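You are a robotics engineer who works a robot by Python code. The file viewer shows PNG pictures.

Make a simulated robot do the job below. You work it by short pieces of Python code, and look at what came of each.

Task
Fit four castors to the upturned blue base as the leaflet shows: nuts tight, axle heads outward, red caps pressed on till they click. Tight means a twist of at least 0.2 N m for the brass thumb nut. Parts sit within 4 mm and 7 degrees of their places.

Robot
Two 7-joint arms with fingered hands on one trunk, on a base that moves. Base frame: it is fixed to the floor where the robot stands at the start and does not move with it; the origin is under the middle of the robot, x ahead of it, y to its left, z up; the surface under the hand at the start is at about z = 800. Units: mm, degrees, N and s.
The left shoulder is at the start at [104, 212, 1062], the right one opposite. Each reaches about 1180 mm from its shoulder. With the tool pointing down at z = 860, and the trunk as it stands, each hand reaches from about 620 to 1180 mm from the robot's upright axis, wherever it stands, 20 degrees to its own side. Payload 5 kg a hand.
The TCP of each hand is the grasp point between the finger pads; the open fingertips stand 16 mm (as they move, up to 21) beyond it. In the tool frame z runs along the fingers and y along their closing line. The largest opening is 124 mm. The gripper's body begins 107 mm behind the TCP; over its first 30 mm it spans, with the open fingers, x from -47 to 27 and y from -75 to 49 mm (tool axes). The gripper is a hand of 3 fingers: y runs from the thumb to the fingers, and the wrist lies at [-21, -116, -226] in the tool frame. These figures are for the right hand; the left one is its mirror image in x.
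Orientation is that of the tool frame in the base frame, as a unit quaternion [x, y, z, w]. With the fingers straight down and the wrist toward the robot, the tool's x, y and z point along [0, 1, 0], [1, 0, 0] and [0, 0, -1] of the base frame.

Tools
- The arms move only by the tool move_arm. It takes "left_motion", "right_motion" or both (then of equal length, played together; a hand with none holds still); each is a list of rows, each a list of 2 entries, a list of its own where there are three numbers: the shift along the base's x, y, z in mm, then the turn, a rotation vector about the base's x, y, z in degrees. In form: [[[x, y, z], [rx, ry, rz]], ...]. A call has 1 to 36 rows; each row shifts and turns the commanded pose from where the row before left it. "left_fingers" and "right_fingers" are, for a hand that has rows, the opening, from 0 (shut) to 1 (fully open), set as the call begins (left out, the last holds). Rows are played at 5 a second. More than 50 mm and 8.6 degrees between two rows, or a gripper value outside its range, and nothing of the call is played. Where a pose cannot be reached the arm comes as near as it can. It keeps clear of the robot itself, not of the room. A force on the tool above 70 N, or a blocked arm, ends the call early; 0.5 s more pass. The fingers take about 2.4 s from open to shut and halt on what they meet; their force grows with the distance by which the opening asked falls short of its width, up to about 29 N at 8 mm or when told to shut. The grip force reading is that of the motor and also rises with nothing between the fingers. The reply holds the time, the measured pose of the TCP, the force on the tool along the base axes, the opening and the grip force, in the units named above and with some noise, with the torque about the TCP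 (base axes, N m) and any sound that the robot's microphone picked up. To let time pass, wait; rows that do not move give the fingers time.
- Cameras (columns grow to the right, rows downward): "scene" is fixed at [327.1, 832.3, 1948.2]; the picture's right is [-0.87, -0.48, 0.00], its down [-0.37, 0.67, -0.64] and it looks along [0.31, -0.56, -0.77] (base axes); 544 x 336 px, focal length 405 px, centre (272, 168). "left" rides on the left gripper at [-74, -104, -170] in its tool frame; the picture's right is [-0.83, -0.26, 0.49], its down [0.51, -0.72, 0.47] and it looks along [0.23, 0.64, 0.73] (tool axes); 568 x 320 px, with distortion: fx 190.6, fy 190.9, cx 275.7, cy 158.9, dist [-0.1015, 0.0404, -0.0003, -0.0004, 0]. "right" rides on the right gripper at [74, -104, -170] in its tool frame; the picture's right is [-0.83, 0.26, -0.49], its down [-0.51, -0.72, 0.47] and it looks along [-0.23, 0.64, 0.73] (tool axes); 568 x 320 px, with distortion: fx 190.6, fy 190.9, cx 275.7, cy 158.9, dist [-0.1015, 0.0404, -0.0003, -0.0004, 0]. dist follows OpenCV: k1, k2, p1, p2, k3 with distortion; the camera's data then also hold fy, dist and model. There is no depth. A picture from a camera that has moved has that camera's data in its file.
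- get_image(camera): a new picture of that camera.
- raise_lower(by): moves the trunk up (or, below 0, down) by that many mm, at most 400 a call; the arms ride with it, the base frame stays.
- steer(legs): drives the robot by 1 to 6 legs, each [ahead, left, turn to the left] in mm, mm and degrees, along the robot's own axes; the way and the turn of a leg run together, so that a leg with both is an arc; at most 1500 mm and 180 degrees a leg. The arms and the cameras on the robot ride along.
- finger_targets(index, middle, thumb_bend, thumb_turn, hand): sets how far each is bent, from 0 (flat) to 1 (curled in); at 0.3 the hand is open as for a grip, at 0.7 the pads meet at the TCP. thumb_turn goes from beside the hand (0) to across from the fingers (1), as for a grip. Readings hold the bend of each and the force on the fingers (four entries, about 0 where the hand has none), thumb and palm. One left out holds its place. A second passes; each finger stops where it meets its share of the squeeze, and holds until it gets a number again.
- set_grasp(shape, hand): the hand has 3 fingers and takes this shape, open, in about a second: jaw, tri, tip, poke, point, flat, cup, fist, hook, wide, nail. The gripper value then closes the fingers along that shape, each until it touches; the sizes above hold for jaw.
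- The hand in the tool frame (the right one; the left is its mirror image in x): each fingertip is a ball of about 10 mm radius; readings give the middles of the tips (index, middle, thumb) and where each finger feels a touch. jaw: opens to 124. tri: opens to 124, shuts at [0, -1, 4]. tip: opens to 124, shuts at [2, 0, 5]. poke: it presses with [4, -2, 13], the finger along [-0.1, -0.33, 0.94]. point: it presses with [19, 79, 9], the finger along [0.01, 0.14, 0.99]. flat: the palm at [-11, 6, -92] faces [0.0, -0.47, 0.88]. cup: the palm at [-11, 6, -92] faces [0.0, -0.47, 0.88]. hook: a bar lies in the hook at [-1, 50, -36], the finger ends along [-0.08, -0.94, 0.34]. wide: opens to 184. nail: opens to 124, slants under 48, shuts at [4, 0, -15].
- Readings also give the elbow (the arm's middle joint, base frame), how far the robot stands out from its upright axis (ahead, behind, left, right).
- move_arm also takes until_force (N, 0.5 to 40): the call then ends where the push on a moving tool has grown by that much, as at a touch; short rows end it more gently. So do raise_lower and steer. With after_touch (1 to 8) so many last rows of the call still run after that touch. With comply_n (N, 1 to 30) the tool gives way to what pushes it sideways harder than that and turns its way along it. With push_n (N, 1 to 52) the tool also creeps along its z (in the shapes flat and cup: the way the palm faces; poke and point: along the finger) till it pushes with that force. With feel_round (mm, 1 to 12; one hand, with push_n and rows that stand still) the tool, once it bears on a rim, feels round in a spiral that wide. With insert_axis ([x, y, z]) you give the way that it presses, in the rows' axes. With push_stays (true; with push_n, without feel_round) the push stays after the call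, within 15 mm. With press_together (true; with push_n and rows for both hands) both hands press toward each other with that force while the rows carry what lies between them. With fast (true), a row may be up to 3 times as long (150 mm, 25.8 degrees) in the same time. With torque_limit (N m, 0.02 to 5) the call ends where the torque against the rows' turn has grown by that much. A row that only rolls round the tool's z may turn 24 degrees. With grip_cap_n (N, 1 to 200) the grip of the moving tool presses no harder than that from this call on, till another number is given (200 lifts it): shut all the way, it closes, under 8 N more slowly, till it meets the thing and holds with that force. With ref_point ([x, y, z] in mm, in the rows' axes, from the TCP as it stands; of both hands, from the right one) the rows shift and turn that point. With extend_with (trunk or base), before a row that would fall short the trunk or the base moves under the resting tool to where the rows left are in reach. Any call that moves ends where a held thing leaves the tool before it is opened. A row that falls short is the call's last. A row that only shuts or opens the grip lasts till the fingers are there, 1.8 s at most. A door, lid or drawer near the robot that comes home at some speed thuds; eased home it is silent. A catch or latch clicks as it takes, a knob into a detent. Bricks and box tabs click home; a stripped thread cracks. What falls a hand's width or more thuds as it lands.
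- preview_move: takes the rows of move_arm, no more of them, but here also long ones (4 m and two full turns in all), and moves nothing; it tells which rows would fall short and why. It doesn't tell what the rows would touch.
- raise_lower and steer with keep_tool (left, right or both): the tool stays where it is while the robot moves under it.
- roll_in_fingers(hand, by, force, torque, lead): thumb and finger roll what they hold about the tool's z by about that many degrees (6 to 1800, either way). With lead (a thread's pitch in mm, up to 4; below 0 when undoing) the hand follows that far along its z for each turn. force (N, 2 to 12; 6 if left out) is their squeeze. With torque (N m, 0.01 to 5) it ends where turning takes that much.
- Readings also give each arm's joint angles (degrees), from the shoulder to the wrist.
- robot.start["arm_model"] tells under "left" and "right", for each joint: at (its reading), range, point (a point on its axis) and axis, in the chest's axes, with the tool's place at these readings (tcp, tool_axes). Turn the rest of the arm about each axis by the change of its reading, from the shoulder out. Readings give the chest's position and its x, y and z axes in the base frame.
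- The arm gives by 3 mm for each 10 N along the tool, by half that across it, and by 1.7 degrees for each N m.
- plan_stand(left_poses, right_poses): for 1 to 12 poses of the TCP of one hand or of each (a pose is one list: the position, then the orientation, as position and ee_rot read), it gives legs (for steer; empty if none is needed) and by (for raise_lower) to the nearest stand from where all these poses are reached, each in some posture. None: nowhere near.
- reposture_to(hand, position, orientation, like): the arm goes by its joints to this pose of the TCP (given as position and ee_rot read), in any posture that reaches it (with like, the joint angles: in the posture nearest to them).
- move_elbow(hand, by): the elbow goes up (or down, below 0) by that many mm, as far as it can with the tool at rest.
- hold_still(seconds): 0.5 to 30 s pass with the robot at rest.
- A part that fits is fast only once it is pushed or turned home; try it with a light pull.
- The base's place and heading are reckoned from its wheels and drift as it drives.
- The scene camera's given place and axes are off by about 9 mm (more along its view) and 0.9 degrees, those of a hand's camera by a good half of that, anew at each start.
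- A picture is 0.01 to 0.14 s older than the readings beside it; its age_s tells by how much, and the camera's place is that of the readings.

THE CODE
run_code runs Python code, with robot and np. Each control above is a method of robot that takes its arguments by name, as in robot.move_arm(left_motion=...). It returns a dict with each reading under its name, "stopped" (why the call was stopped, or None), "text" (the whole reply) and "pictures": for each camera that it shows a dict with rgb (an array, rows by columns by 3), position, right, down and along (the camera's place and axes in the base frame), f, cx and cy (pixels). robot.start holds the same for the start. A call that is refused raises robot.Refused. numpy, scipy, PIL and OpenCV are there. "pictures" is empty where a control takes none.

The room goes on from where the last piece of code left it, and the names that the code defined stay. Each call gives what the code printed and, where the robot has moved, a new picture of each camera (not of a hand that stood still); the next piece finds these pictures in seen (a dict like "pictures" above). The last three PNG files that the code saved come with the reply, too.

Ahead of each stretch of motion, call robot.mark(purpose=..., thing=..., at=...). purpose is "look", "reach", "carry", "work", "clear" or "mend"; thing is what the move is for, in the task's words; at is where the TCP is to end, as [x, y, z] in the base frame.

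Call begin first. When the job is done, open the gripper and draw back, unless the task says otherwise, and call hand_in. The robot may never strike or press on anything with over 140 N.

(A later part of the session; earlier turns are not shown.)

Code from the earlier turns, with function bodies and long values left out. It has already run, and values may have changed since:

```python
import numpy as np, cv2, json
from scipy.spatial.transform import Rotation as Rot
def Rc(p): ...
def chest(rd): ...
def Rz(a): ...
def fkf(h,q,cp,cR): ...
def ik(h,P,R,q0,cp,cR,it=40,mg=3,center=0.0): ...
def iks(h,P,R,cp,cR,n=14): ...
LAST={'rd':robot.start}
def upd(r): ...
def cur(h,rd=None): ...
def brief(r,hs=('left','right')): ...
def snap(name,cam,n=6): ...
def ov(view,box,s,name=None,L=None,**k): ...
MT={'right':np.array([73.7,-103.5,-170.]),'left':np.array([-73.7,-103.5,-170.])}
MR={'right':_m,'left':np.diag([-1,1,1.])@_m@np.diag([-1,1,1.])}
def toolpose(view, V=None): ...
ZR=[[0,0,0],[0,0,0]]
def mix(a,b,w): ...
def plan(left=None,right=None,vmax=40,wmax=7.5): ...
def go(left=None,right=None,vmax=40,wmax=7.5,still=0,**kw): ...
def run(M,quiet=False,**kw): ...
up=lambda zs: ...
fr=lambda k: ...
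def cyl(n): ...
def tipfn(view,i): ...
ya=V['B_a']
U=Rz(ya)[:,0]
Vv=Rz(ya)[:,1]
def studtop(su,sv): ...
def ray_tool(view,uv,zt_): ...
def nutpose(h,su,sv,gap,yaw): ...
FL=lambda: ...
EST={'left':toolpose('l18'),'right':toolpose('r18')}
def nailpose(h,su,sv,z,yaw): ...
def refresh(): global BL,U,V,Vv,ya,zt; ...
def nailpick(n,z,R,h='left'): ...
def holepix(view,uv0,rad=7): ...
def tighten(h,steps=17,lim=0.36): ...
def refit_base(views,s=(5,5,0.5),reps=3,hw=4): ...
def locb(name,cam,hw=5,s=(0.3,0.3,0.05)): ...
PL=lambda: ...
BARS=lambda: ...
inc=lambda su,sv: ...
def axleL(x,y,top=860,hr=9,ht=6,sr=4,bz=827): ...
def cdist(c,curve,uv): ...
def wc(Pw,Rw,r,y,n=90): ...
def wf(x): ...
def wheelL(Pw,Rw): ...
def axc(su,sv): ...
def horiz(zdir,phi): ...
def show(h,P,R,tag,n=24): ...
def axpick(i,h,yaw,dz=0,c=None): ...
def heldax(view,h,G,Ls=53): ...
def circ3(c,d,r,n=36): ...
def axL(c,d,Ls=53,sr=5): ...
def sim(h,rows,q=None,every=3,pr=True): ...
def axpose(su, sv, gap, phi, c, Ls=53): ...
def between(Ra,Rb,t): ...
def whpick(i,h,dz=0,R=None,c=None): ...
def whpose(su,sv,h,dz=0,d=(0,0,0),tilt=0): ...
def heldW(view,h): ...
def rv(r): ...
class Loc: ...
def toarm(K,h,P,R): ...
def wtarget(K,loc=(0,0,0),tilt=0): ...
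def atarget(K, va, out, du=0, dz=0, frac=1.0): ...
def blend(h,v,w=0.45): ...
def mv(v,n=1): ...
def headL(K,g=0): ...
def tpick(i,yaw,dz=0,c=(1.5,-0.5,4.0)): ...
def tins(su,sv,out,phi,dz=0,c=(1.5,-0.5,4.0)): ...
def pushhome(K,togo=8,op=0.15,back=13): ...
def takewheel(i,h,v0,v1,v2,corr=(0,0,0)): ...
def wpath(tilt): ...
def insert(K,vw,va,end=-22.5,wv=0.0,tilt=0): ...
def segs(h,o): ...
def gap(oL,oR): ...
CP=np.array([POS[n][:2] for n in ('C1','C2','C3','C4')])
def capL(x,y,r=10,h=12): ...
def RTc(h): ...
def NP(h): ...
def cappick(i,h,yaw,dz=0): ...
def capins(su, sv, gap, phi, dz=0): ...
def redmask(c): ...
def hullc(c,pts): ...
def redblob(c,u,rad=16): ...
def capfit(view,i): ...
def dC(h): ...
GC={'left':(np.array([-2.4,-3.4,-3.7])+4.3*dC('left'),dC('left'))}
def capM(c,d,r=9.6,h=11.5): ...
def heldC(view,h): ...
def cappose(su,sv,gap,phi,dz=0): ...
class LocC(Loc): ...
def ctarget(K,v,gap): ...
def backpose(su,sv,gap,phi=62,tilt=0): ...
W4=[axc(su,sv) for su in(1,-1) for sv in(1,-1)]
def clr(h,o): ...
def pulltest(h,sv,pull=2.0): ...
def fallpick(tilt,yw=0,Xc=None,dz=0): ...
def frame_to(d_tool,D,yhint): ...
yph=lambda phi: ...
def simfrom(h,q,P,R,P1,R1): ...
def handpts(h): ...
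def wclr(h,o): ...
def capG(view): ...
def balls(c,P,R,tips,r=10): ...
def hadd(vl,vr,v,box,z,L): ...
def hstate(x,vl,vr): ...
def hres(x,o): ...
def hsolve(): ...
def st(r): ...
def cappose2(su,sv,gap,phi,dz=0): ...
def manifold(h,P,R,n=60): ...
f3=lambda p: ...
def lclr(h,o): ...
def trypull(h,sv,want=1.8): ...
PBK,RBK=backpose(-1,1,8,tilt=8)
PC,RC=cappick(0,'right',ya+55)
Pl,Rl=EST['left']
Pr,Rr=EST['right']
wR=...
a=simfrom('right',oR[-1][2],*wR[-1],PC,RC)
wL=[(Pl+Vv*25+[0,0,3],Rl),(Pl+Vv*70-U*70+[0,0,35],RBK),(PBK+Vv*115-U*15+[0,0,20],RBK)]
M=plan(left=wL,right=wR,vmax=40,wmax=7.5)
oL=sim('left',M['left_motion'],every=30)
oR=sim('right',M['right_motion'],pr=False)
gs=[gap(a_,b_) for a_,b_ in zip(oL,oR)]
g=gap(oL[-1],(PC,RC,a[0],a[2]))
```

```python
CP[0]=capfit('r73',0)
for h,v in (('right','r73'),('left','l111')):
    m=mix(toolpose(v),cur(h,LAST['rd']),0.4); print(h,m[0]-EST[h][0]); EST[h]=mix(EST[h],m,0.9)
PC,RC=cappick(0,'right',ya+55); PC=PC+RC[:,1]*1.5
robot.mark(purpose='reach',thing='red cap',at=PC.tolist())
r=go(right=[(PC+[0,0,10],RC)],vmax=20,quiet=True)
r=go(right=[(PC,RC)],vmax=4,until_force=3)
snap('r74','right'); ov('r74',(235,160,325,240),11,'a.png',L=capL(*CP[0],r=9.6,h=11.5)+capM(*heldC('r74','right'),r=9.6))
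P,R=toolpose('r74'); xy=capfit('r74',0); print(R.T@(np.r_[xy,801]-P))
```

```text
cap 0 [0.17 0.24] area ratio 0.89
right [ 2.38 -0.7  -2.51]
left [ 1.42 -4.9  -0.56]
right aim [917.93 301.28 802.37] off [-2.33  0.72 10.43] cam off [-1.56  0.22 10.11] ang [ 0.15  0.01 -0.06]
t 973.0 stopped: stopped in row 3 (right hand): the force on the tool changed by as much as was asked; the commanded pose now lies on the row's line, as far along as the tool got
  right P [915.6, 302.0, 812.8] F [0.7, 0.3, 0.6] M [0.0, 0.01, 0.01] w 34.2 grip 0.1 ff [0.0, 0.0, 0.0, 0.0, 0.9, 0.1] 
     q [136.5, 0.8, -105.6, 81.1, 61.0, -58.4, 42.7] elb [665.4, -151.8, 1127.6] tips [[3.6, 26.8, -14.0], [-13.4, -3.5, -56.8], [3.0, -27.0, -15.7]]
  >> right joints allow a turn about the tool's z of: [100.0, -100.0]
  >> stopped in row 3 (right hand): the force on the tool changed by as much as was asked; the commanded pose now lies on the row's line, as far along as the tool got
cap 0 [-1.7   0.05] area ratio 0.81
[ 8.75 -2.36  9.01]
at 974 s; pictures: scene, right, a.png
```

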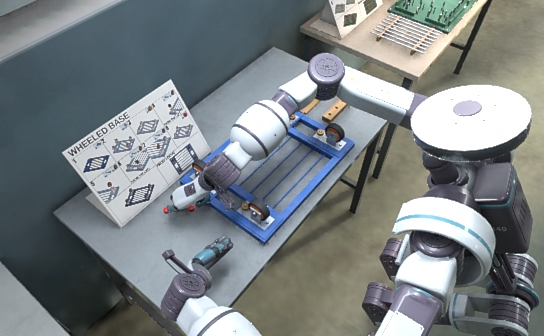

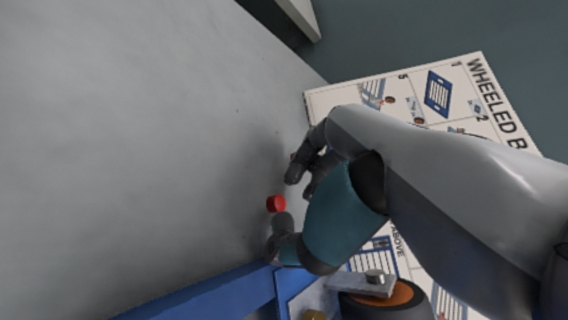

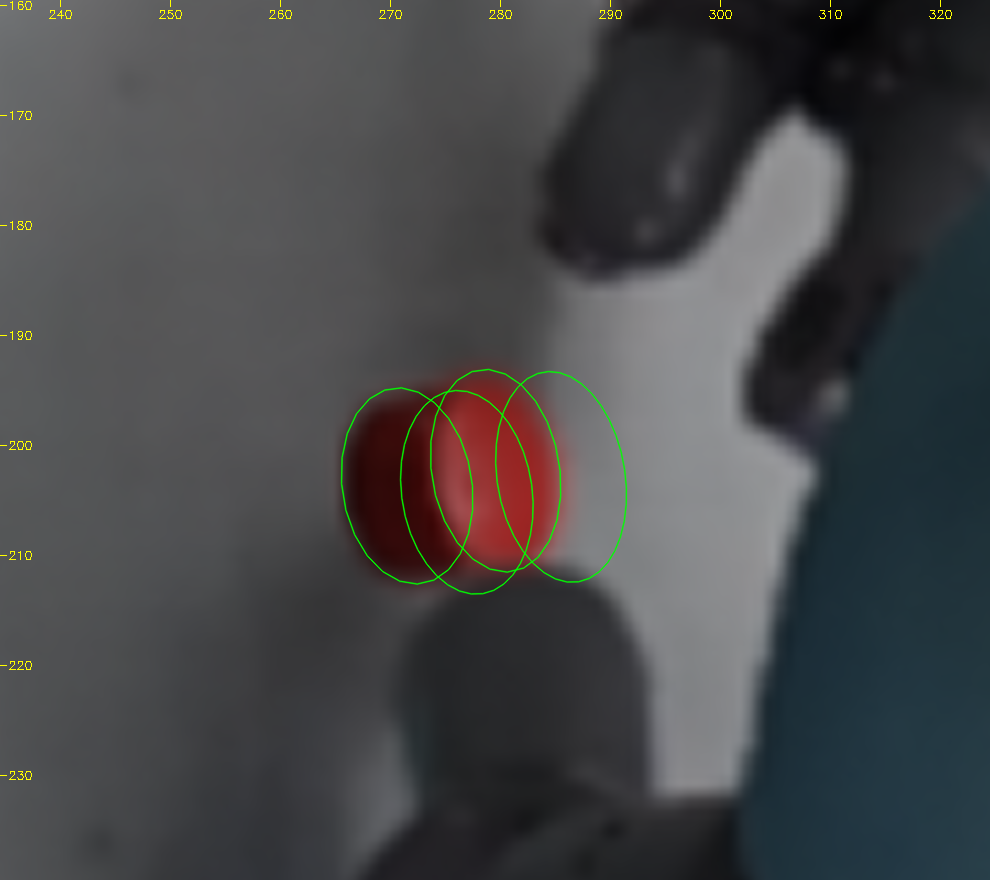

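```python
r=LAST['rd']; print(r.get('right_touch')); P,R=EST['right']
t=r.get('right_touch')
if t and t[2] is not None: X=P+R@np.array(t[2]); print(X,(X-[773.2,6.2,0])@Rz(ya))
print((np.r_[CP[0],801]-[773.2,6.2,0])@Rz(ya))
cp,cR=chest(r); qL=np.array(r['left_joint angles']); oLn=(*EST['left'],qL,ik('left',*EST['left'],qL,cp,cR)[2])
for yw in (25,32,40):
    PC,RC=cappick(0,'right',ya+yw); a=simfrom('right',np.array(r['right_joint angles']),*EST['right'],PC,RC)
    print(yw,np.round(a[0]),round(a[3]),'gap',gap(oLn,(PC,RC,a[0],a[2])), None if not t or t[2] is None else (PC+RC@np.array(t[2])-[773.2,6.2,0])@Rz(ya))
```

```text
[None, None, [-1.3, -59.5, -13.2]]
[871.45 262.16 825.49] [ 51.39 269.31 825.49]
[ 84.82 317.25 801.  ]
25 [ 136.   -7. -107.   73.   61.  -77.   66.] 16 gap 23 [ 32.2  290.71 815.22]
32 [ 136.   -5. -107.   76.   60.  -73.   62.] 18 gap 17 [ 35.83 284.5  815.22]
40 [ 136.   -3. -107.   78.   59.  -68.   56.] 20 gap 17 [ 40.86 278.   815.22]
at 974 s; pictures: none, as the robot has not moved
```

```python
CP[0]=0.5*(CP[0]+xy)
PC,RC=cappick(0,'right',ya+28); PC=PC+RC[:,1]*1.5
P,R=EST['right']; Pl,Rl=EST['left']
robot.mark(purpose='reach',thing='red cap',at=PC.tolist())
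r=go(right=[(P+[0,0,4],between(R,RC,0.15)),(PC+[0,0,11],RC)],left=[(Pl+Vv*25,Rl)],vmax=20,wmax=7,quiet=True); print(r['stopped'],r.get('right_touch'))
r=go(right=[(PC,RC)],vmax=4,until_force=3)
snap('r75','right'); ov('r75',(235,160,325,240),11,'a.png',L=capL(*CP[0],r=9.6,h=11.5)+capM(*heldC('r75','right'),r=9.6))
P,R=toolpose('r75'); xy=capfit('r75',0); print(R.T@(np.r_[xy,801]-P))
```

```text
None None
right aim [915.55 299.23 802.37] off [-1.15 -1.43  1.23] cam off [-0.41 -0.91  2.08] ang [-0.17  0.12  0.2 ]
t 976.6 stopped: None
  right P [914.4, 297.8, 803.6] F [0.2, 0.4, 0.5] M [0.01, 0.02, 0.05] w 34.6 grip 0.0 ff [0.0, 0.0, 0.0, 0.0, 0.0, 0.0] 
     q [125.1, -4.4, -92.1, 74.4, 47.0, -85.2, 56.9] elb [665.2, -108.5, 1041.3] tips [[3.6, 26.8, -14.0], [-13.4, -3.5, -56.8], [3.4, -27.9, -15.3]]
  >> right joints allow a turn about the tool's z of: [60.0, -110.0]
cap 0 [1.85 0.15] area ratio 0.88
[6.28 0.41 1.37]
at 977 s; pictures: scene, right, left, a.png
```

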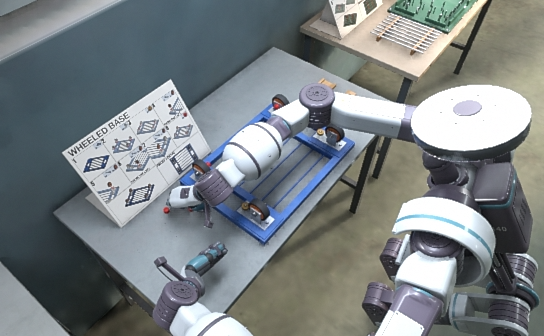

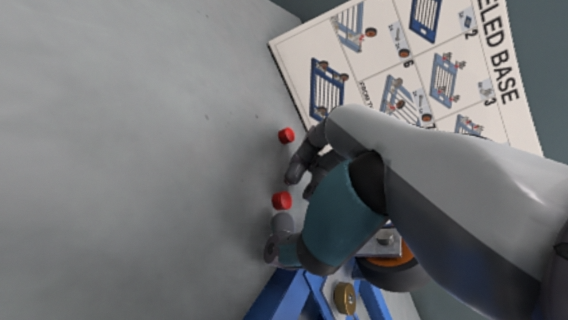

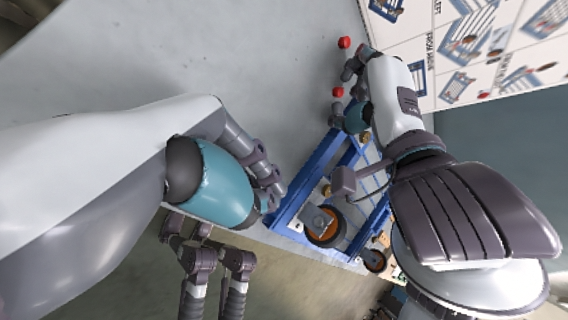

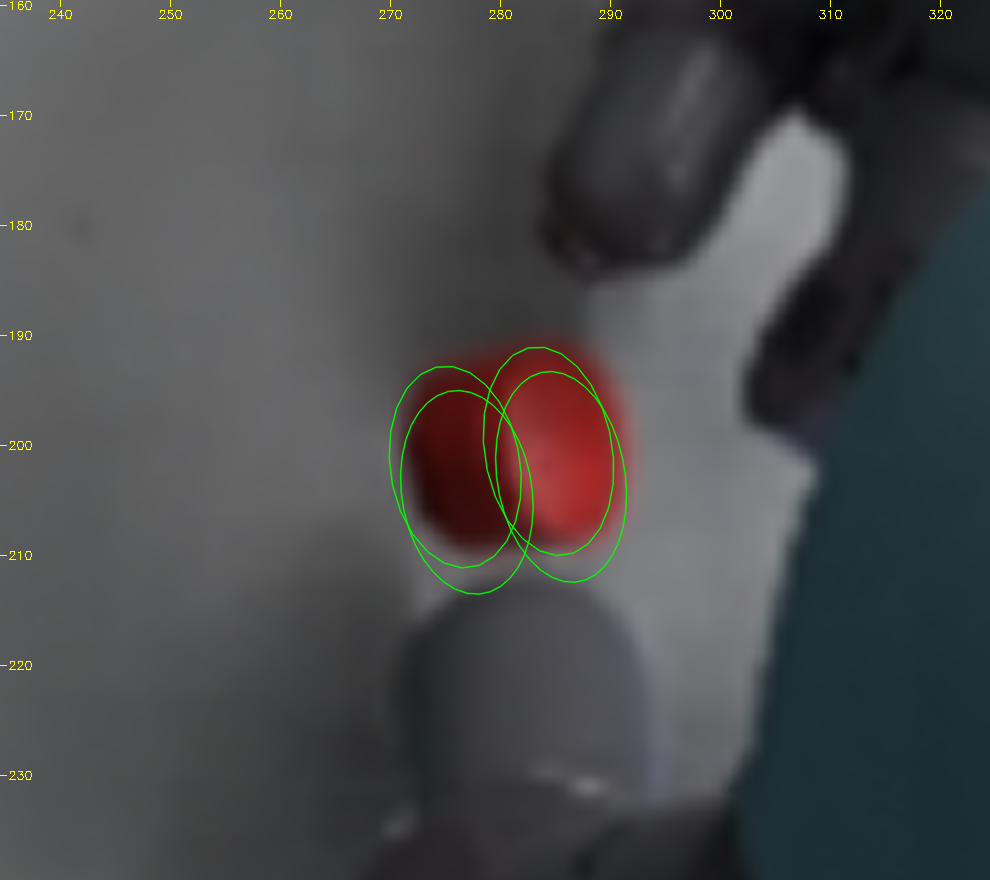

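```python
R=EST['right'][1]; d=R@np.array([0.8,2.6,1.2]); print(d)
r=run({'right_motion':mv(d,1)+[ZR]*6},right_fingers=0,grip_cap_n=10)
print(r.get('right_touch'))
snap('r76','right'); ov('r76',(245,170,315,230),14,'a.png',L=capM(*heldC('r76','right'),r=9.7),gain=True)
cp,cR=chest(r)
PG,RG=cappose2(-1,1,10,45); manifold('right',PG,RG)
PG,RG=cappose2(-1,1,10,60); manifold('right',PG,RG)
```

```text
[ 2.37  1.12 -1.4 ]
right aim [917.81 300.12 801.49] off [ 0.09 -0.22 -1.29] cam off [ 0.01 -1.17  0.63] ang [-0.15  0.07  0.18]
t 978.4 stopped: None
  right P [917.9, 299.9, 800.2] F [-0.1, -0.6, -0.5] M [-0.04, -0.01, -0.02] w 11.6 grip 9.7 ff [7.9, 0.1, 0.1, 0.1, 7.6, 0.0] 
     q [124.9, -4.7, -92.2, 73.7, 46.9, -84.8, 56.6] elb [667.9, -106.5, 1043.5] tips [[5.5, 14.0, -14.3], [-12.8, -4.7, -61.9], [3.2, -19.7, -17.3]]
  >> right joints allow a turn about the tool's z of: [60.0, -110.0]
[[2.2, 7.2, -9.4], None, [2.4, -11.3, -12.6]]
    [-63. 143.  91. 130.  48. -48. 165.] mg 3 elb [ 591. -442.  992.] wr [602.   1. 996.] axis to wheel 78
    [ 143.   33. -116.  130.   37.  -33. -169.] mg 3 elb [ 605. -411. 1159.] wr [602.   1. 996.] axis to wheel 138
    [ 149.   30. -122.  130.   30.  -29. -158.] mg 14 elb [ 603. -391. 1203.] wr [602.   1. 996.] axis to wheel 151
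    [ 154.   26. -128.  130.   22.  -26. -147.] mg 14 elb [ 599. -369. 1240.] wr [602.   1. 996.] axis to wheel 161
    [ 161.   21. -135.  130.    7.  -24. -127.] mg 9 elb [ 590. -329. 1292.] wr [602.   1. 996.] axis to wheel 172
    [105.  36. -75. 127.  66. -54. 156.] mg 16 elb [ 575. -436.  919.] wr [ 633.   -5. 1003.] axis to wheel 49
    [-59. 142.  88. 127.  66. -42. 163.] mg 5 elb [ 592. -446. 1019.] wr [ 633.   -5. 1003.] axis to wheel 92
    [125.  38. -96. 127.  66. -38. 166.] mg 6 elb [ 595. -444. 1045.] wr [ 633.   -5. 1003.] axis to wheel 102
    [ 131.   37. -102.  127.   65.  -34.  169.] mg 3 elb [ 598. -439. 1081.] wr [ 633.   -5. 1003.] axis to wheel 115
    [ 150.   30. -124.  127.   53.  -18. -169.] mg 3 elb [ 598. -394. 1212.] wr [ 633.   -5. 1003.] axis to wheel 156
    [ 157.   25. -131.  127.   35.  -12. -146.] mg 13 elb [ 592. -363. 1262.] wr [ 633.   -5. 1003.] axis to wheel 167
at 978 s; pictures: scene, right, a.png
```

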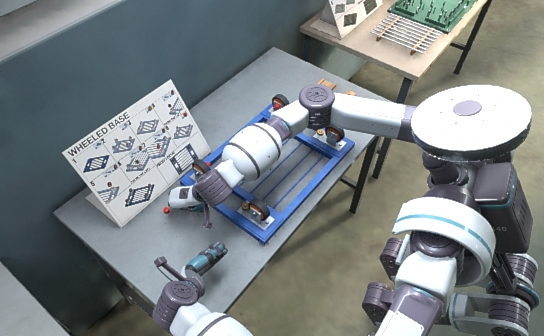

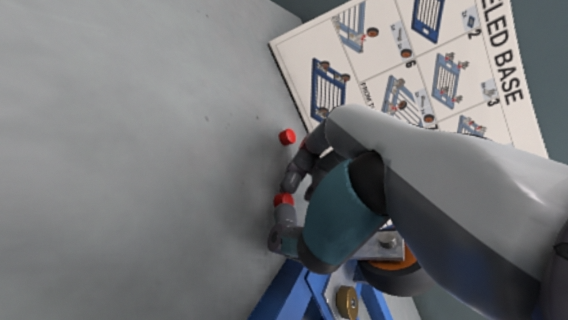

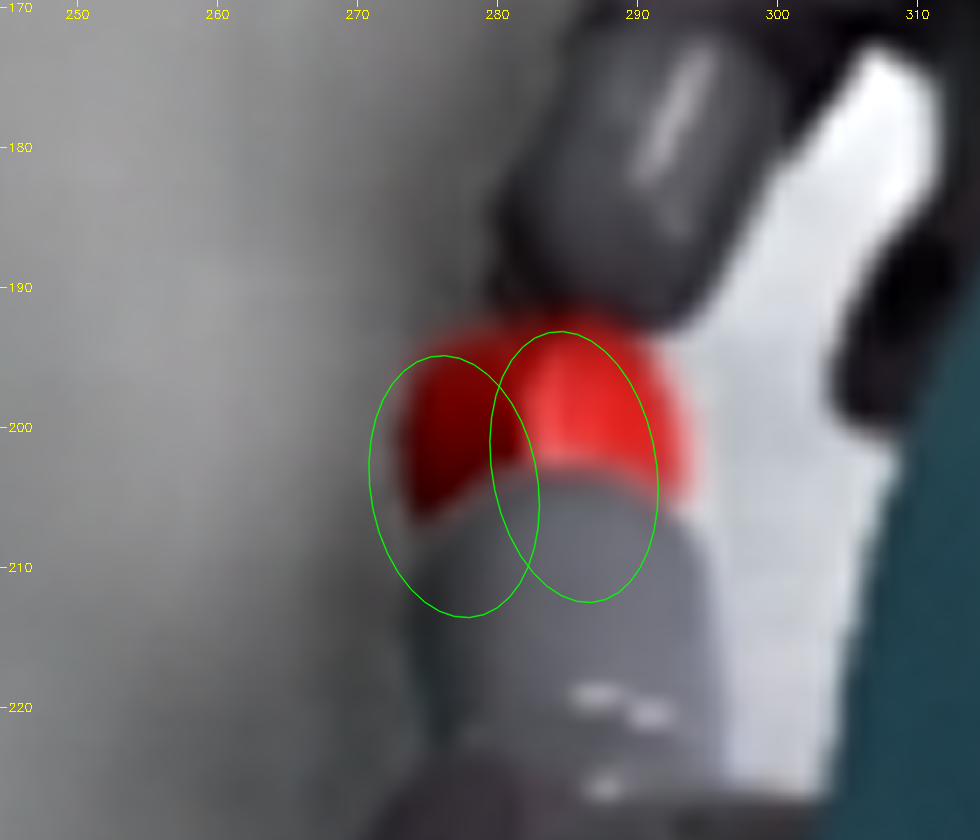

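```python
GC['right']=(np.array([3.8,-2.4,-0.9]),dC('right'))
cp0=cp.copy()
for sh in ([-80,0,0],[-120,0,0],[-80,-50,0]):
    cp=cp0+sh; print(sh)
    PG,RG=cappose2(-1,1,10,50); manifold('right',PG,RG,50)
    show('left',*cappick(1,'left',ya-25),' C2')
    show('left',*cappose(-1,-1,10,45),' RN cap'); show('right',*backpose(-1,-1,0,tilt=8),' RN back')
cp=cp0
```

```text
[-80, 0, 0]
    [100.  32. -67. 118.  62. -58. 142.] mg 26 elb [ 495. -410.  881.] wr [ 612.    1. 1000.] axis to wheel 48
    [-60. 144.  90. 118.  64. -41. 153.] mg 3 elb [ 520. -433. 1014.] wr [ 612.   -0. 1000.] axis to wheel 94
    [ 152.   27. -127.  118.   46.  -15. -169.] mg 3 elb [ 524. -370. 1227.] wr [ 612.    1. 1000.] axis to wheel 162
    [ 157.   23. -133.  118.   28.  -11. -148.] mg 13 elb [ 519. -344. 1263.] wr [ 612.    0. 1000.] axis to wheel 170
    [ 160.   20. -137.  118.    6.  -10. -123.] mg 10 elb [ 514. -322. 1288.] wr [ 612.    0. 1001.] axis to wheel 175
    [ 165.   14. -144.  118.  -34.  -12.  -77.] mg 3 elb [ 502. -274. 1330.] wr [ 612.    1. 1000.] axis to wheel 181
 C2 left 16 mg 57 q [113.  46. -72.  79.  64. -57.  -8.] elb [459. 565. 987.] wr [ 856.  373. 1022.] elbz (778, 1217)
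 RN cap left 9 mg 26 q [111.  36. -80. 118.  82. -45. 118.] elb [504. 497. 955.] wr [616.  70. 996.] elbz (656, 1268)
 RN back right 10 mg 14 q [ 97.  92. -69. 130. 111. -37. 109.] elb [ 135. -661. 1067.] wr [ 499. -417. 1006.] elbz (661, 1325)
[-120, 0, 0]
    [101.  31. -66. 112.  65. -56. 137.] mg 32 elb [ 463. -400.  887.] wr [ 612.    1. 1000.] axis to wheel 59
    [117.  35. -86. 112.  69. -43. 145.] mg 27 elb [ 482. -423.  992.] wr [ 612.    0. 1000.] axis to wheel 91
    [ 143.   30. -117.  112.   68.  -20.  162.] mg 10 elb [ 493. -393. 1165.] wr [ 612.    1. 1000.] axis to wheel 148
    [ 155.   23. -132.  112.   48.   -8. -169.] mg 3 elb [ 486. -343. 1249.] wr [ 613.    1. 1000.] axis to wheel 169
    [ 159.   19. -138.  112.   -4.   -5. -112.] mg 9 elb [ 479. -311. 1286.] wr [ 612.    1. 1000.] axis to wheel 176
 C2 left 15 mg 55 q [108.  40. -61.  70.  60. -60. -16.] elb [445. 523. 954.] wr [ 857.  373. 1021.] elbz (809, 1200)
 RN cap left 11 mg 32 q [ 94.  29. -59. 112.  78. -61. 109.] elb [445. 450. 844.] wr [616.  70. 996.] elbz (669, 1237)
 RN back right 11 mg 19 q [ 48.  81. -14. 125. 104. -47. 113.] elb [ 125. -653.  988.] wr [ 499. -417. 1007.] elbz (676, 1242)
[-80, -50, 0]
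    [112.  29. -81. 115.  60. -50. 152.] mg 20 elb [ 535. -433.  952.] wr [ 612.    1. 1000.] axis to wheel 68
    [ 149.   22. -122.  115.   48.  -18. -169.] mg 3 elb [ 544. -382. 1212.] wr [ 612.    1. 1000.] axis to wheel 158
    [ 158.   15. -134.  115.   15.  -12. -128.] mg 12 elb [ 529. -330. 1283.] wr [ 612.    1. 1000.] axis to wheel 174
    [ 167.    6. -144.  115.  -37.  -14.  -68.] mg 3 elb [ 503. -258. 1343.] wr [ 613.    1. 1000.] axis to wheel 182
 C2 left 13 mg 57 q [113.  49. -72.  77.  68. -55. -13.] elb [444. 531. 992.] wr [ 857.  373. 1022.] elbz (786, 1208)
 RN cap left 12 mg 24 q [ 95.  38. -61. 120.  81. -58. 110.] elb [456. 462. 865.] wr [616.  70. 996.] elbz (649, 961)
 RN back right 17 mg 11 q [122.  88. -93. 133. 100. -35. 122.] elb [ 169. -709. 1056.] wr [ 499. -417. 1006.] elbz (635, 1391)
at 978 s; pictures: none, as the robot has not moved
```

```python
PG,RG=cappose2(-1,1,22,48)
P,R=EST['right']
wR=[(P+[0,0,25],R),(P+[0,-3,110],between(R,RG,0.03)),(np.array([895,235,1005.]),between(R,RG,0.3))]
M=plan(right=wR,vmax=40,wmax=7.5); oR=sim('right',M['right_motion'],every=3); print(wclr('right',oR),[gap(oLn,b_) for b_ in oR])
robot.mark(purpose='carry',thing='red cap',at=PG.tolist())
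r=run(M,right_fingers=0,grip_cap_n=13); print(r.get('right_touch'))
if not r['stopped'] and r['right_finger forces'][0]>3:
    b0=np.array(r['robot x, y, heading'])
    r=upd(robot.steer(legs=[[-90,0,0]])); b1=np.array(r['robot x, y, heading']); print(b0,b1); brief(r)
    snap('l112','left'); snap('r77','right')
    for h,v in (('right','r77'),('left','l112')): EST[h]=mix(toolpose(v),cur(h,r),0.4)
    K=LocC(-1,1); K.ov('l112',(240,120,420,280),6,'a.png',L=K.lines()+headL(K)+Loc(1,1).lines())
    K.ov('r77',(0,0,568,320),3,'b.png',L=K.lines()+Loc(1,1).lines())
```

```text
0 [918. 300. 820.] q [126.  -5. -91.  74.  48. -86.  56.] e 0.3 elb [ 668. -107. 1051.] wr [ 790.  319. 1039.] tip [924. 281. 765.]
3 [918. 296. 920.] q [131.  -4. -85.  73.  54. -90.  55.] e 0.8 elb [ 668. -116. 1098.] wr [ 799.  305. 1145.] tip [921. 281. 864.]
6 [904. 259. 989.] q [131.   3. -74.  78.  62. -93.  65.] e 0.0 elb [ 672. -175. 1101.] wr [ 816.  225. 1225.] tip [898. 259. 931.]
8 [ 895.  235. 1005.] q [129.   7. -71.  82.  64. -94.  70.] e 0.2 elb [ 672. -209. 1093.] wr [ 817.  183. 1242.] tip [886. 242. 948.]
[80, 75, 75, 81, 88, 92, 92, 93, 94] [31, 55, 89, 121, 143, 175, 185, 193, 197]
right aim [ 895.  235. 1005.] off [-0.3 -1.6 -1.3] cam off [0.34 0.05 1.1 ] ang [ 0.01  0.01 -0.16]
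t 980.8 stopped: None
  right P [894.7, 233.4, 1003.7] F [-0.5, 0.0, 0.4] M [-0.02, -0.03, 0.0] w 8.8 grip 6.0 ff [4.6, 0.0, 0.1, 0.0, 5.0, 0.0] 
     q [131.6, 8.1, -73.8, 81.6, 67.1, -91.8, 71.3] elb [670.0, -214.7, 1110.9] tips [[4.5, 12.8, -14.0], [-12.9, -1.6, -71.0], [2.7, -18.9, -16.3]]
  >> right joints allow a turn about the tool's z of: [90.0, -140.0]
[[1.0, 7.1, -7.3], None, [1.0, -10.3, -6.5]]
[89.9 27.8  0. ] [-0.7 26.3 -0.1]
t 982.5 stopped: None
  left P [624.2, 419.5, 903.5] F [0.1, 0.5, 0.1] M [0.01, 0.03, 0.01] w 0.2 grip 28.8 ff [0.0, 0.0, 0.1, 0.0, 0.0, 0.1] 
     q [109.2, 88.0, -75.9, 103.0, 136.8, -67.6, 67.4] elb [153.8, 718.1, 1056.1] tips [[-11.6, 3.9, 4.0], [14.6, 1.1, 2.6], [1.0, -3.0, 1.7]]
  right P [807.1, 234.0, 1004.5] F [-0.6, 0.1, 0.9] M [-0.02, -0.02, -0.01] w 9.3 grip 5.8 ff [4.7, 0.1, 0.0, 0.1, 5.4, 0.0] 
     q [131.6, 8.1, -73.9, 81.6, 67.1, -91.8, 71.3] elb [581.0, -215.2, 1110.6] tips [[4.5, 12.8, -14.0], [-12.9, -1.6, -71.0], [2.7, -18.9, -16.3]]
at 983 s; pictures: scene, right, left, a.png, b.png
```

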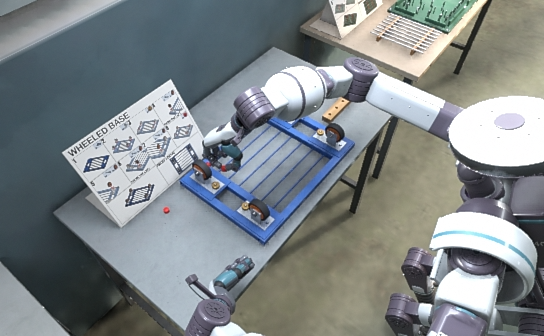

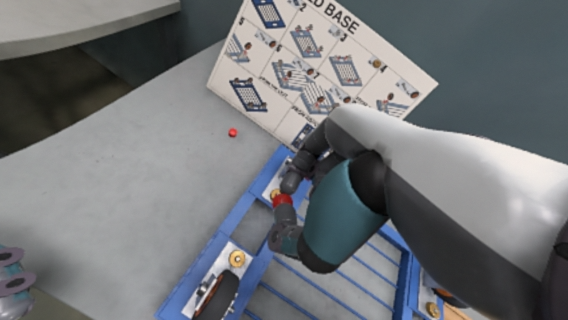

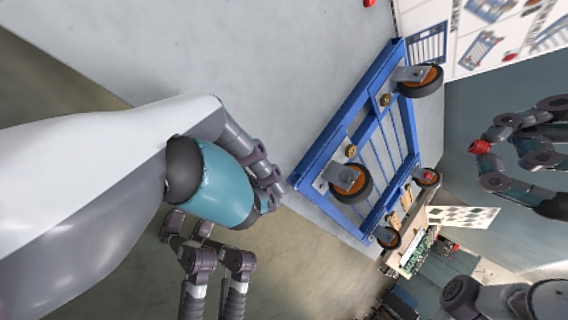

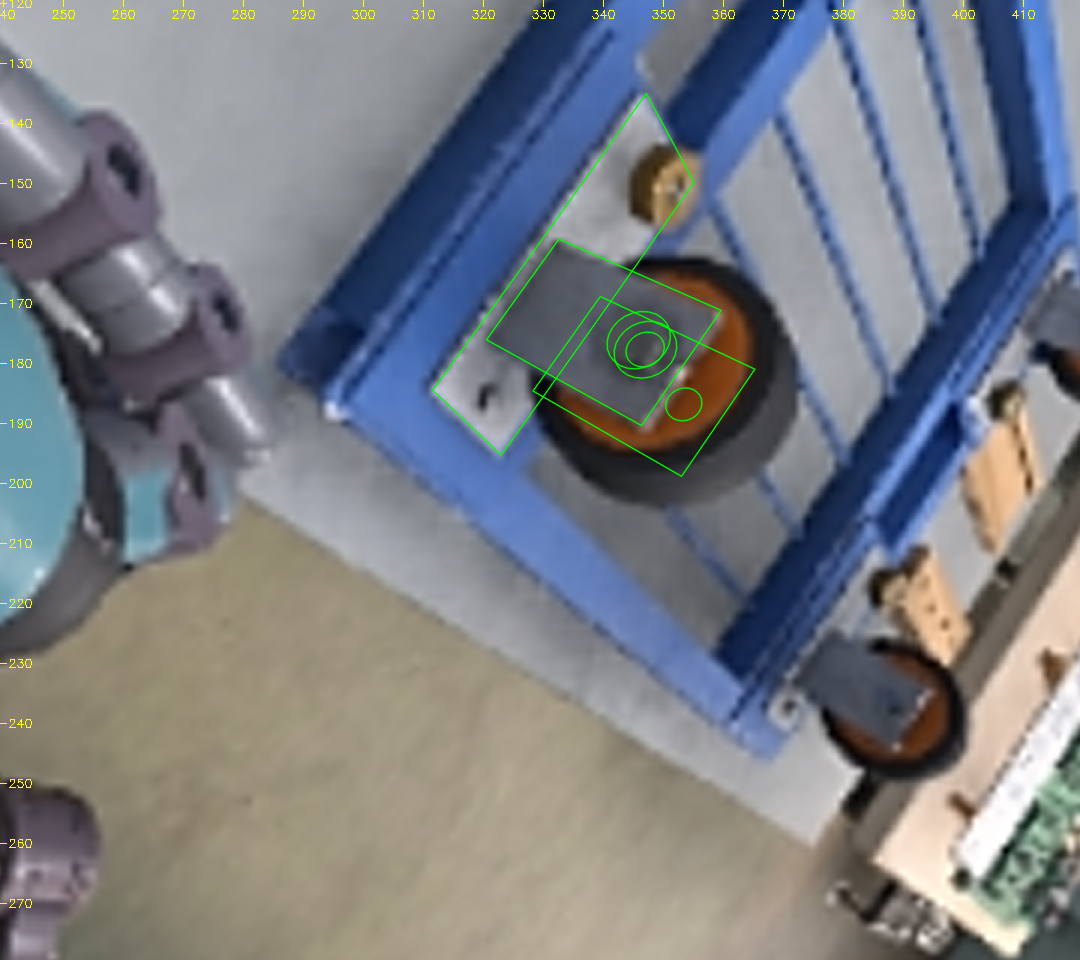

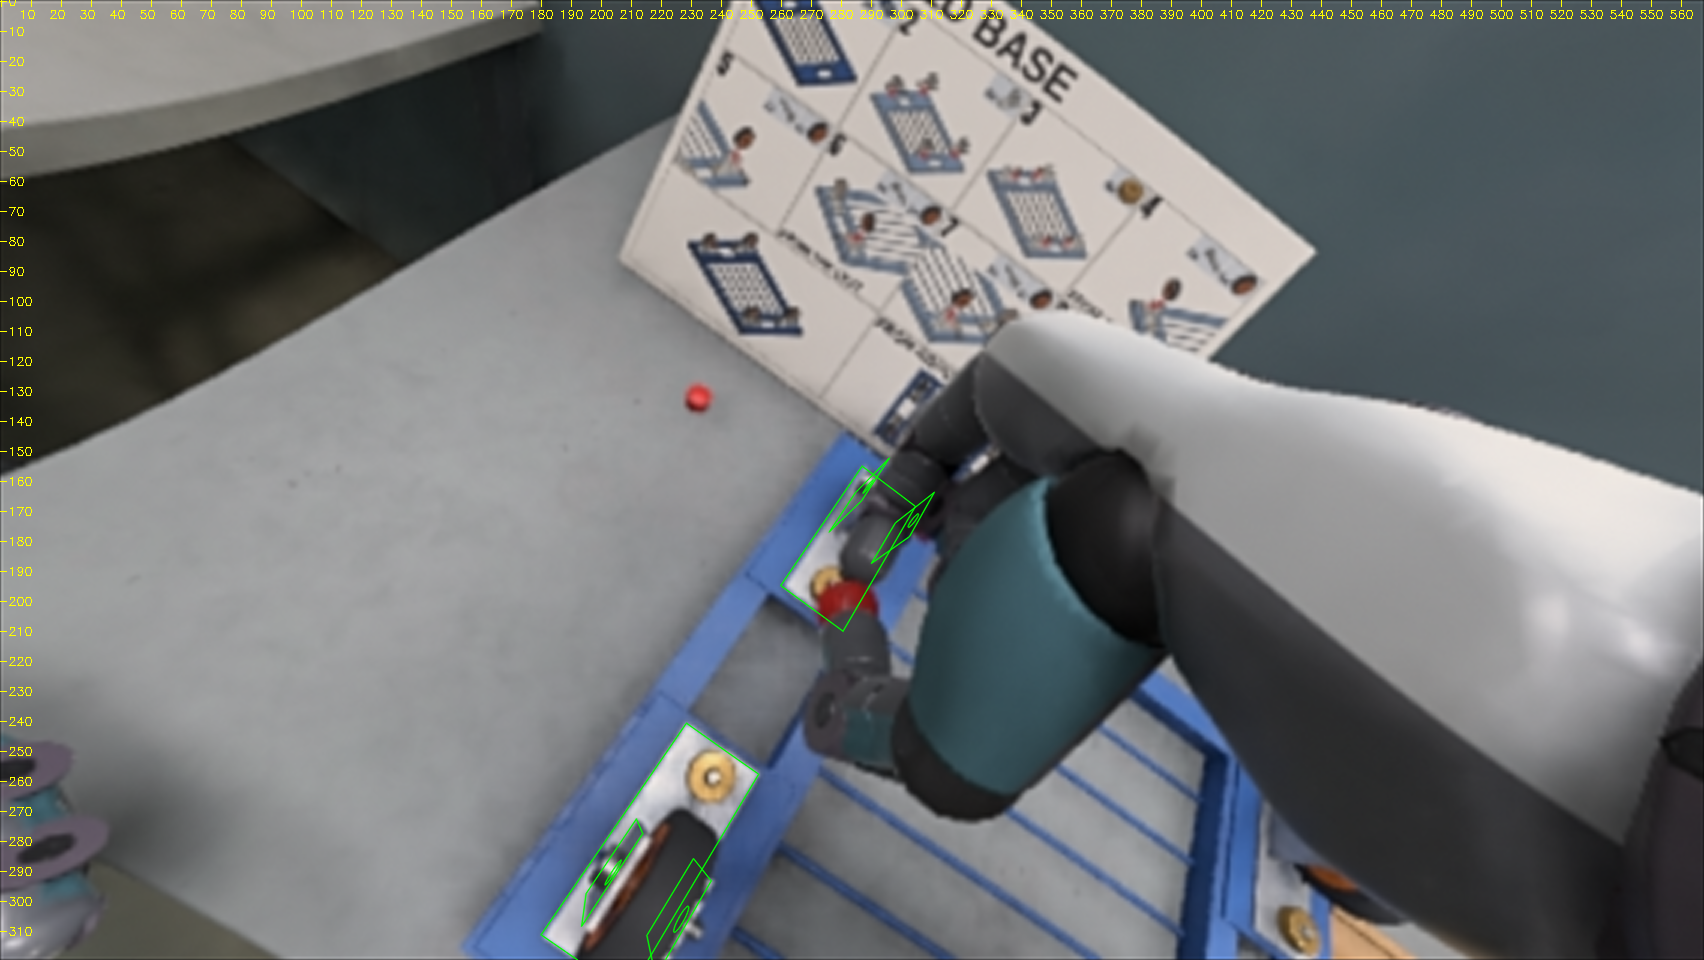

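```python
K=LocC(-1,1); K.view('r77')
K.ov('r77',(260,180,305,225),20,'a.png',L=capM(*K.cap('r77'),r=9.7),gain=True); K.ov('l112',(460,125,505,170),20,'b.png',L=capM(*K.cap('r77'),r=9.7),gain=True)
```

```text
at 983 s; pictures: a.png, b.png
```

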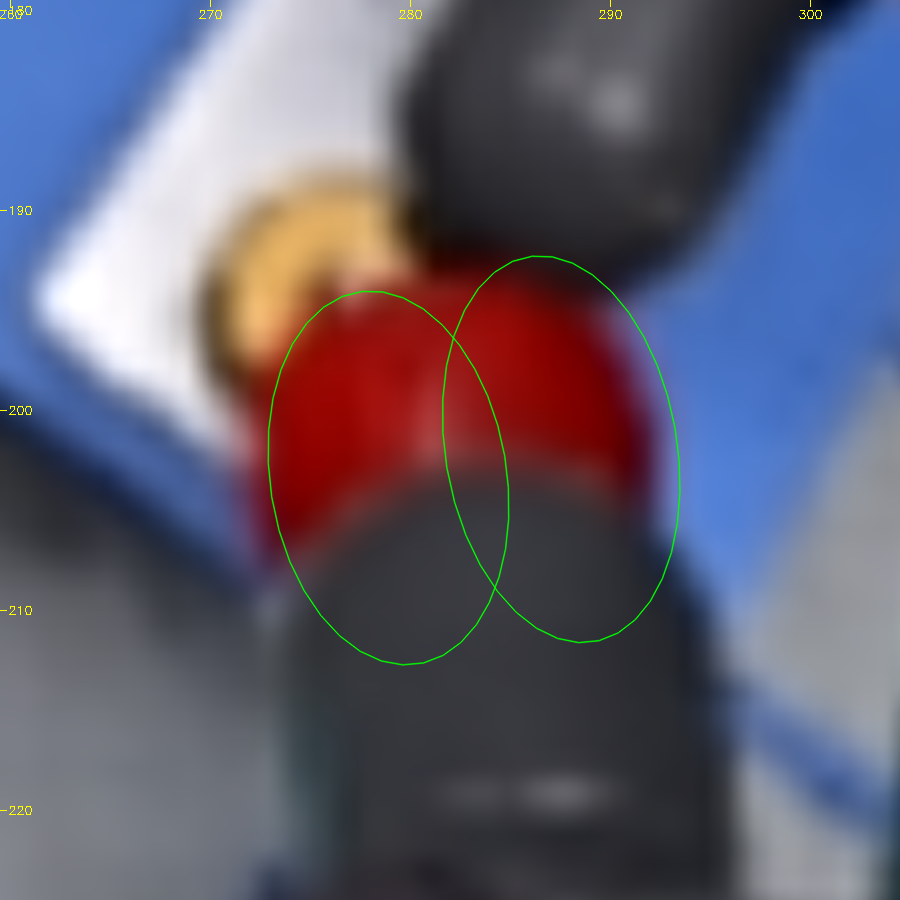

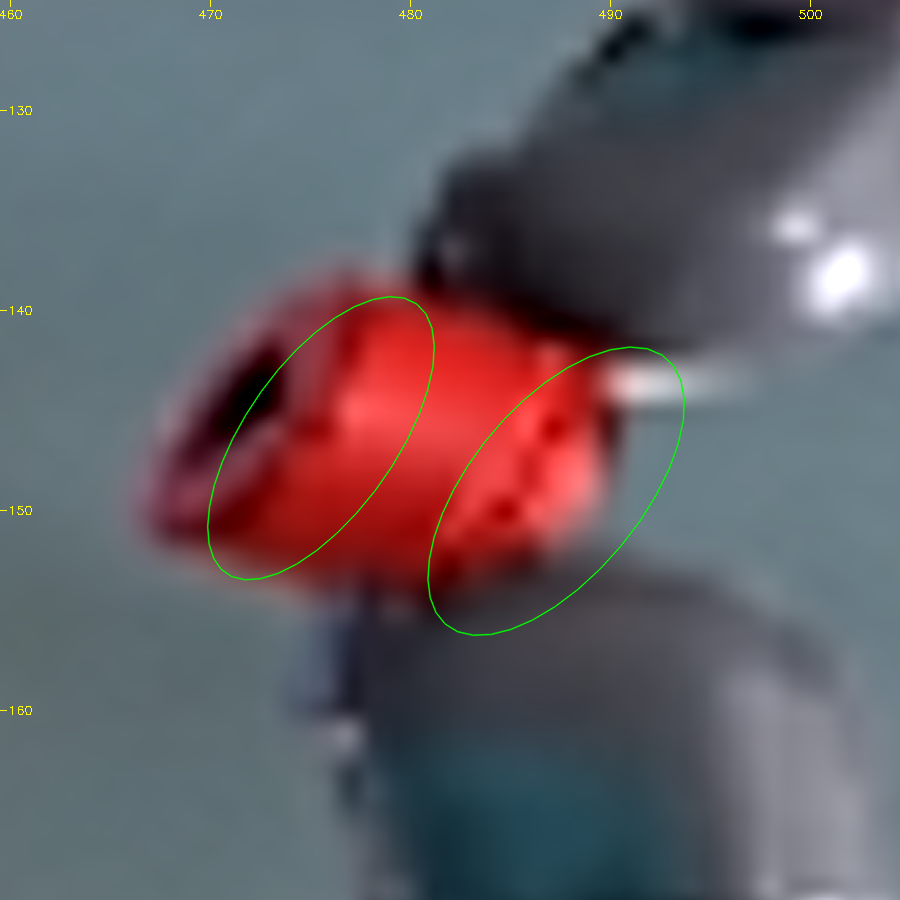

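```python
GC['right']=(np.array([4.6,-2.4,0.4]),dC('right')); cp,cR=chest(LAST['rd'])
PG,RG=cappose2(-1,1,22,48); PBK,RBK=backpose(-1,1,22,tilt=8)
Pl,Rl=EST['left']; Pr,Rr=EST['right']
wL=[(PBK+Vv*45-U*15+[0,0,8],RBK),(PBK,RBK)]
wR=[(np.array([745,145,985.]),between(Rr,RG,0.55)),(PG-Vv*62+[6,0,52],between(Rr,RG,0.97))]
M=plan(left=wL,right=wR,vmax=40,wmax=7.5)
oL=sim('left',M['left_motion'],every=30); oR=sim('right',M['right_motion'],every=3); gs=[gap(a_,b_) for a_,b_ in zip(oL,oR)]; print(gs,wclr('right',oR),clr('right',oR),sep='\n')
a=simfrom('right',oR[-1][2],*wR[-1],PG,RG); print(np.round(a[0]),a[2][3],a[2][5])
def fore(r,h):
    q=np.array(r[h+'_joint angles']); cp,cR=chest(r); p=ik(h,*EST[h],q,cp,cR)[2]; t=np.linspace(0,1,30)[:,None]; A_=np.array(r[h+'_elbow'])+t*(p[5]-r[h+'_elbow']); return [round(np.linalg.norm(A_-w,axis=1).min()-38) for w in W4]
if min(gs)>25 and min(wclr('right',oR))>25 and a[2][3][2]>985:
    robot.mark(purpose='carry',thing='red cap',at=PG.tolist())
    r=run(M,quiet=True); print(r['stopped'],r['right_elbow'],fore(r,'right'))
    if not r['stopped'] and r['right_elbow'][2]>1010:
        r=go(right=[(PG-Vv*20+[0,0,6],RG),(PG,RG)],left=[(PBK-Vv*14,RBK)],vmax=25); print(fore(r,'right'),r.get('right_touch'))
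        snap('l113','left'); snap('r78','right')
        K=LocC(-1,1); K.ov('l113',(220,160,330,250),10,'a.png',L=K.lines()+headL(K)); K.ov('r78',(235,165,315,235),14,'b.png',L=K.L('r78'))
```

```text
0 [631. 417. 903.] q [109.  87. -76. 102. 137. -68.  68.] e 0.1 elb [ 161.  717. 1054.] wr [ 596.  637. 1025.] tip [621. 360. 894.]
12 [703. 300. 884.] q [110.  74. -77. 102. 129. -60.  78.] e 0.0 elb [ 260.  692. 1025.] wr [ 668.  520. 1006.] tip [693. 244. 876.]
0 [ 804.  224. 1005.] q [131.  10. -73.  83.  68. -92.  74.] e 0.3 elb [ 580. -230. 1103.] wr [ 729.  164. 1240.] tip [793. 234. 948.]
3 [779. 174. 999.] q [124.  20. -66.  93.  72. -89.  87.] e 0.0 elb [ 567. -311. 1052.] wr [ 721.   68. 1222.] tip [765. 199. 948.]
6 [747. 146. 986.] q [116.  27. -60. 103.  75. -84. 103.] e 0.0 elb [ 539. -374.  992.] wr [ 694.   -6. 1183.] tip [732. 185. 946.]
9 [708. 139. 958.] q [105.  33. -56. 114.  73. -75. 120.] e 0.0 elb [ 498. -419.  925.] wr [ 648.  -50. 1118.] tip [697. 189. 932.]
12 [674. 137. 927.] q [ 95.  37. -53. 122.  68. -67. 132.] e 0.4 elb [ 457. -445.  871.] wr [ 603.  -70. 1056.] tip [668. 193. 912.]
[208, 205, 201, 196, 191, 183, 173, 161, 147, 133, 118, 107, 101]
[121, 121, 122, 123, 124, 124, 122, 118, 109, 101, 95, 93, 93]
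[96, 94, 91, 89, 87, 84, 79, 72, 64, 54, 40, 31, 26]
[ 92.  30. -58. 118.  59. -64. 136.] [ 465.45 -397.57  832.14] [605.67 -11.66 998.8 ]
at 983 s; pictures: none, as the robot has not moved
```

```python
PP=PG-Vv*62+[6,0,62]
S=[s for s in iks('right',PP,RG,cp,cR,80) if s[0][5]<0 and s[0][0]>0 and s[0][6]>0]; S.sort(key=lambda s:s[1][3][2])
for q,p in S:
    if p[3][2]>1000:
        a=simfrom('right',q,PP,RG,*cappose2(-1,1,0,48)); print(np.round(q),np.round(p[3]),'->',np.round(a[0]),np.round(a[2][3]))
```

```text
[ 159.   36. -128.  122.   73.  -14.  162.] [ 458. -444. 1256.] -> [ 139.   31. -112.  117.   58.  -26.  169.] [ 525. -402. 1139.]
[ 163.   34. -133.  122.   68.  -10.  169.] [ 455. -426. 1284.] -> [ 139.   31. -112.  117.   58.  -26.  169.] [ 525. -402. 1139.]
at 983 s; pictures: none, as the robot has not moved
```

```python
q0=np.array(LAST['rd']['right_joint angles'])
for g in ([120,40,-85,122,70,-45,145],[128,40,-95,122,72,-38,148]):
    q,e,p=ik('right',PP,RG,np.array(g,float),cp,cR); a=simfrom('right',q,PP,RG,*cappose2(-1,1,0,48)); print(np.round(q),round(e,1),np.round(p[3]),'->',np.round(a[0]),np.round(a[2][3]))
qT=q; oo=[]
for t in np.linspace(0,1,9):
    qq=q0+t*(qT-q0); P_,R_,pts,ax_=fkf('right',qq,cp,cR); oo.append((P_,R_,qq,pts)); print(np.round(P_),np.round(pts[3]))
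qL=np.array(LAST['rd']['left_joint angles']); oLn=(*EST['left'],qL,ik('left',*EST['left'],qL,cp,cR)[2])
print(wclr('right',oo),clr('right',oo),[gap(oLn,b_) for b_ in oo])
```

```text
[121.  45. -83. 122.  74. -45. 143.] 0.0 [ 468. -494. 1030.] -> [117.  34. -86. 117.  62. -44. 151.] [ 513. -422.  989.]
[130.  45. -94. 122.  75. -38. 146.] 0.0 [ 468. -495. 1080.] -> [124.  34. -95. 117.  62. -38. 156.] [ 520. -422. 1039.]
[ 806.  234. 1005.] [ 581. -215. 1110.]
[809. 226. 994.] [ 577. -253. 1107.]
[805. 217. 983.] [ 570. -291. 1103.]
[795. 207. 972.] [ 561. -328. 1100.]
[780. 195. 962.] [ 548. -364. 1096.]
[759. 182. 953.] [ 532. -399. 1092.]
[735. 168. 945.] [ 514. -433. 1088.]
[706. 153. 940.] [ 492. -465. 1084.]
[674. 137. 937.] [ 468. -495. 1080.]
[123, 111, 103, 95, 84, 76, 76, 82, 94] [97, 92, 83, 71, 56, 43, 33, 32, 44] [210, 213, 214, 212, 210, 208, 209, 212, 220]
at 983 s; pictures: none, as the robot has not moved
```

```python
robot.mark(purpose='carry',thing='red cap',at=PG.tolist())
r=upd(robot.reposture_to(hand='right',position=PP.tolist(),orientation=Rot.from_matrix(RG).as_quat().tolist(),like=qT.tolist())); brief(r,['right'])
pc=robot.get_image(camera='right')['pictures']['right']; Rt=Rc(pc).T@MR['right']; ms=(pc['position']-Rt@MT['right'],Rt)
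EST['right']=mix((PP,RG),mix(ms,cur('right',r),0.5),0.5); print(ms[0]-PP, fore(r,'right'))
if not r['stopped'] and r['right_elbow'][2]>1030 and r['right_finger forces'][0]>2:
    PBK,RBK=backpose(-1,1,9,tilt=8)
    r=go(right=[(PG-Vv*22+[0,0,9],RG),(PG,RG)],left=[(PBK+Vv*45-U*10+[0,0,6],RBK),(PBK+Vv*12,RBK),(PBK,RBK)],vmax=25); print(fore(r,'right'),r.get('right_touch'))
    snap('l113','left'); snap('r78','right')
    K=LocC(-1,1); K.ov('l113',(220,160,330,250),10,'a.png',L=K.lines()+headL(K)); K.ov('r78',(235,165,315,235),14,'b.png',L=K.L('r78'))
```

```text
t 985.4 stopped: None
  right P [673.6, 136.5, 935.4] F [0.0, -0.1, 0.4] M [0.01, -0.01, 0.03] w 8.5 grip 5.3 ff [7.5, 0.0, 0.0, 0.1, 8.1, 0.0] 
     q [128.0, 45.2, -91.1, 122.2, 75.3, -40.0, 145.0] elb [467.9, -496.8, 1064.3] tips [[5.8, 13.2, -14.3], [-12.9, -1.6, -71.0], [4.5, -17.9, -15.9]]
[-1.18 -1.05  0.17] [427, 306, 334, 150]
left aim [700.51 287.37 883.76] off [-0.41 -0.87  2.34] cam off [ 0.96 -0.84  0.96] ang [0.18 0.   0.04]
right aim [679.04 197.83 874.61] off [-0.94 -2.33 -0.81] cam off [ 0.12 -2.71 -0.23] ang [ 0.14  0.19 -0.21]
t 987.7 stopped: None
  left P [700.1, 286.5, 886.1] F [-0.7, 0.2, 0.2] M [0.01, 0.01, 0.02] w 0.2 grip 28.4 ff [0.0, 0.0, 0.0, 0.0, 0.0, 0.0] 
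     q [111.5, 74.0, -77.7, 103.9, 128.2, -58.6, 80.3] elb [262.7, 692.3, 1023.1] tips [[-11.6, 3.9, 4.0], [14.6, 1.1, 2.6], [1.0, -3.0, 1.7]]
  right P [678.1, 195.5, 873.8] F [0.4, 0.5, -0.8] M [-0.02, -0.01, -0.01] w 8.8 grip 6.0 ff [5.0, 0.0, 0.1, 0.0, 6.0, 0.0] 
     q [122.1, 37.5, -92.5, 118.5, 63.2, -39.0, 153.0] elb [503.4, -445.9, 1024.9] tips [[5.8, 13.2, -14.3], [-12.9, -1.6, -71.0], [2.6, -18.6, -15.2]]
  >> left joints allow a turn about the tool's z of: [190.0, -110.0]
  >> right joints allow a turn about the tool's z of: [110.0, -360.0]
[369, 284, 253, 99] [[0.4, 6.3, -7.2], None, [1.1, -11.4, -7.2]]
at 988 s; pictures: scene, right, left, a.png, b.png
```

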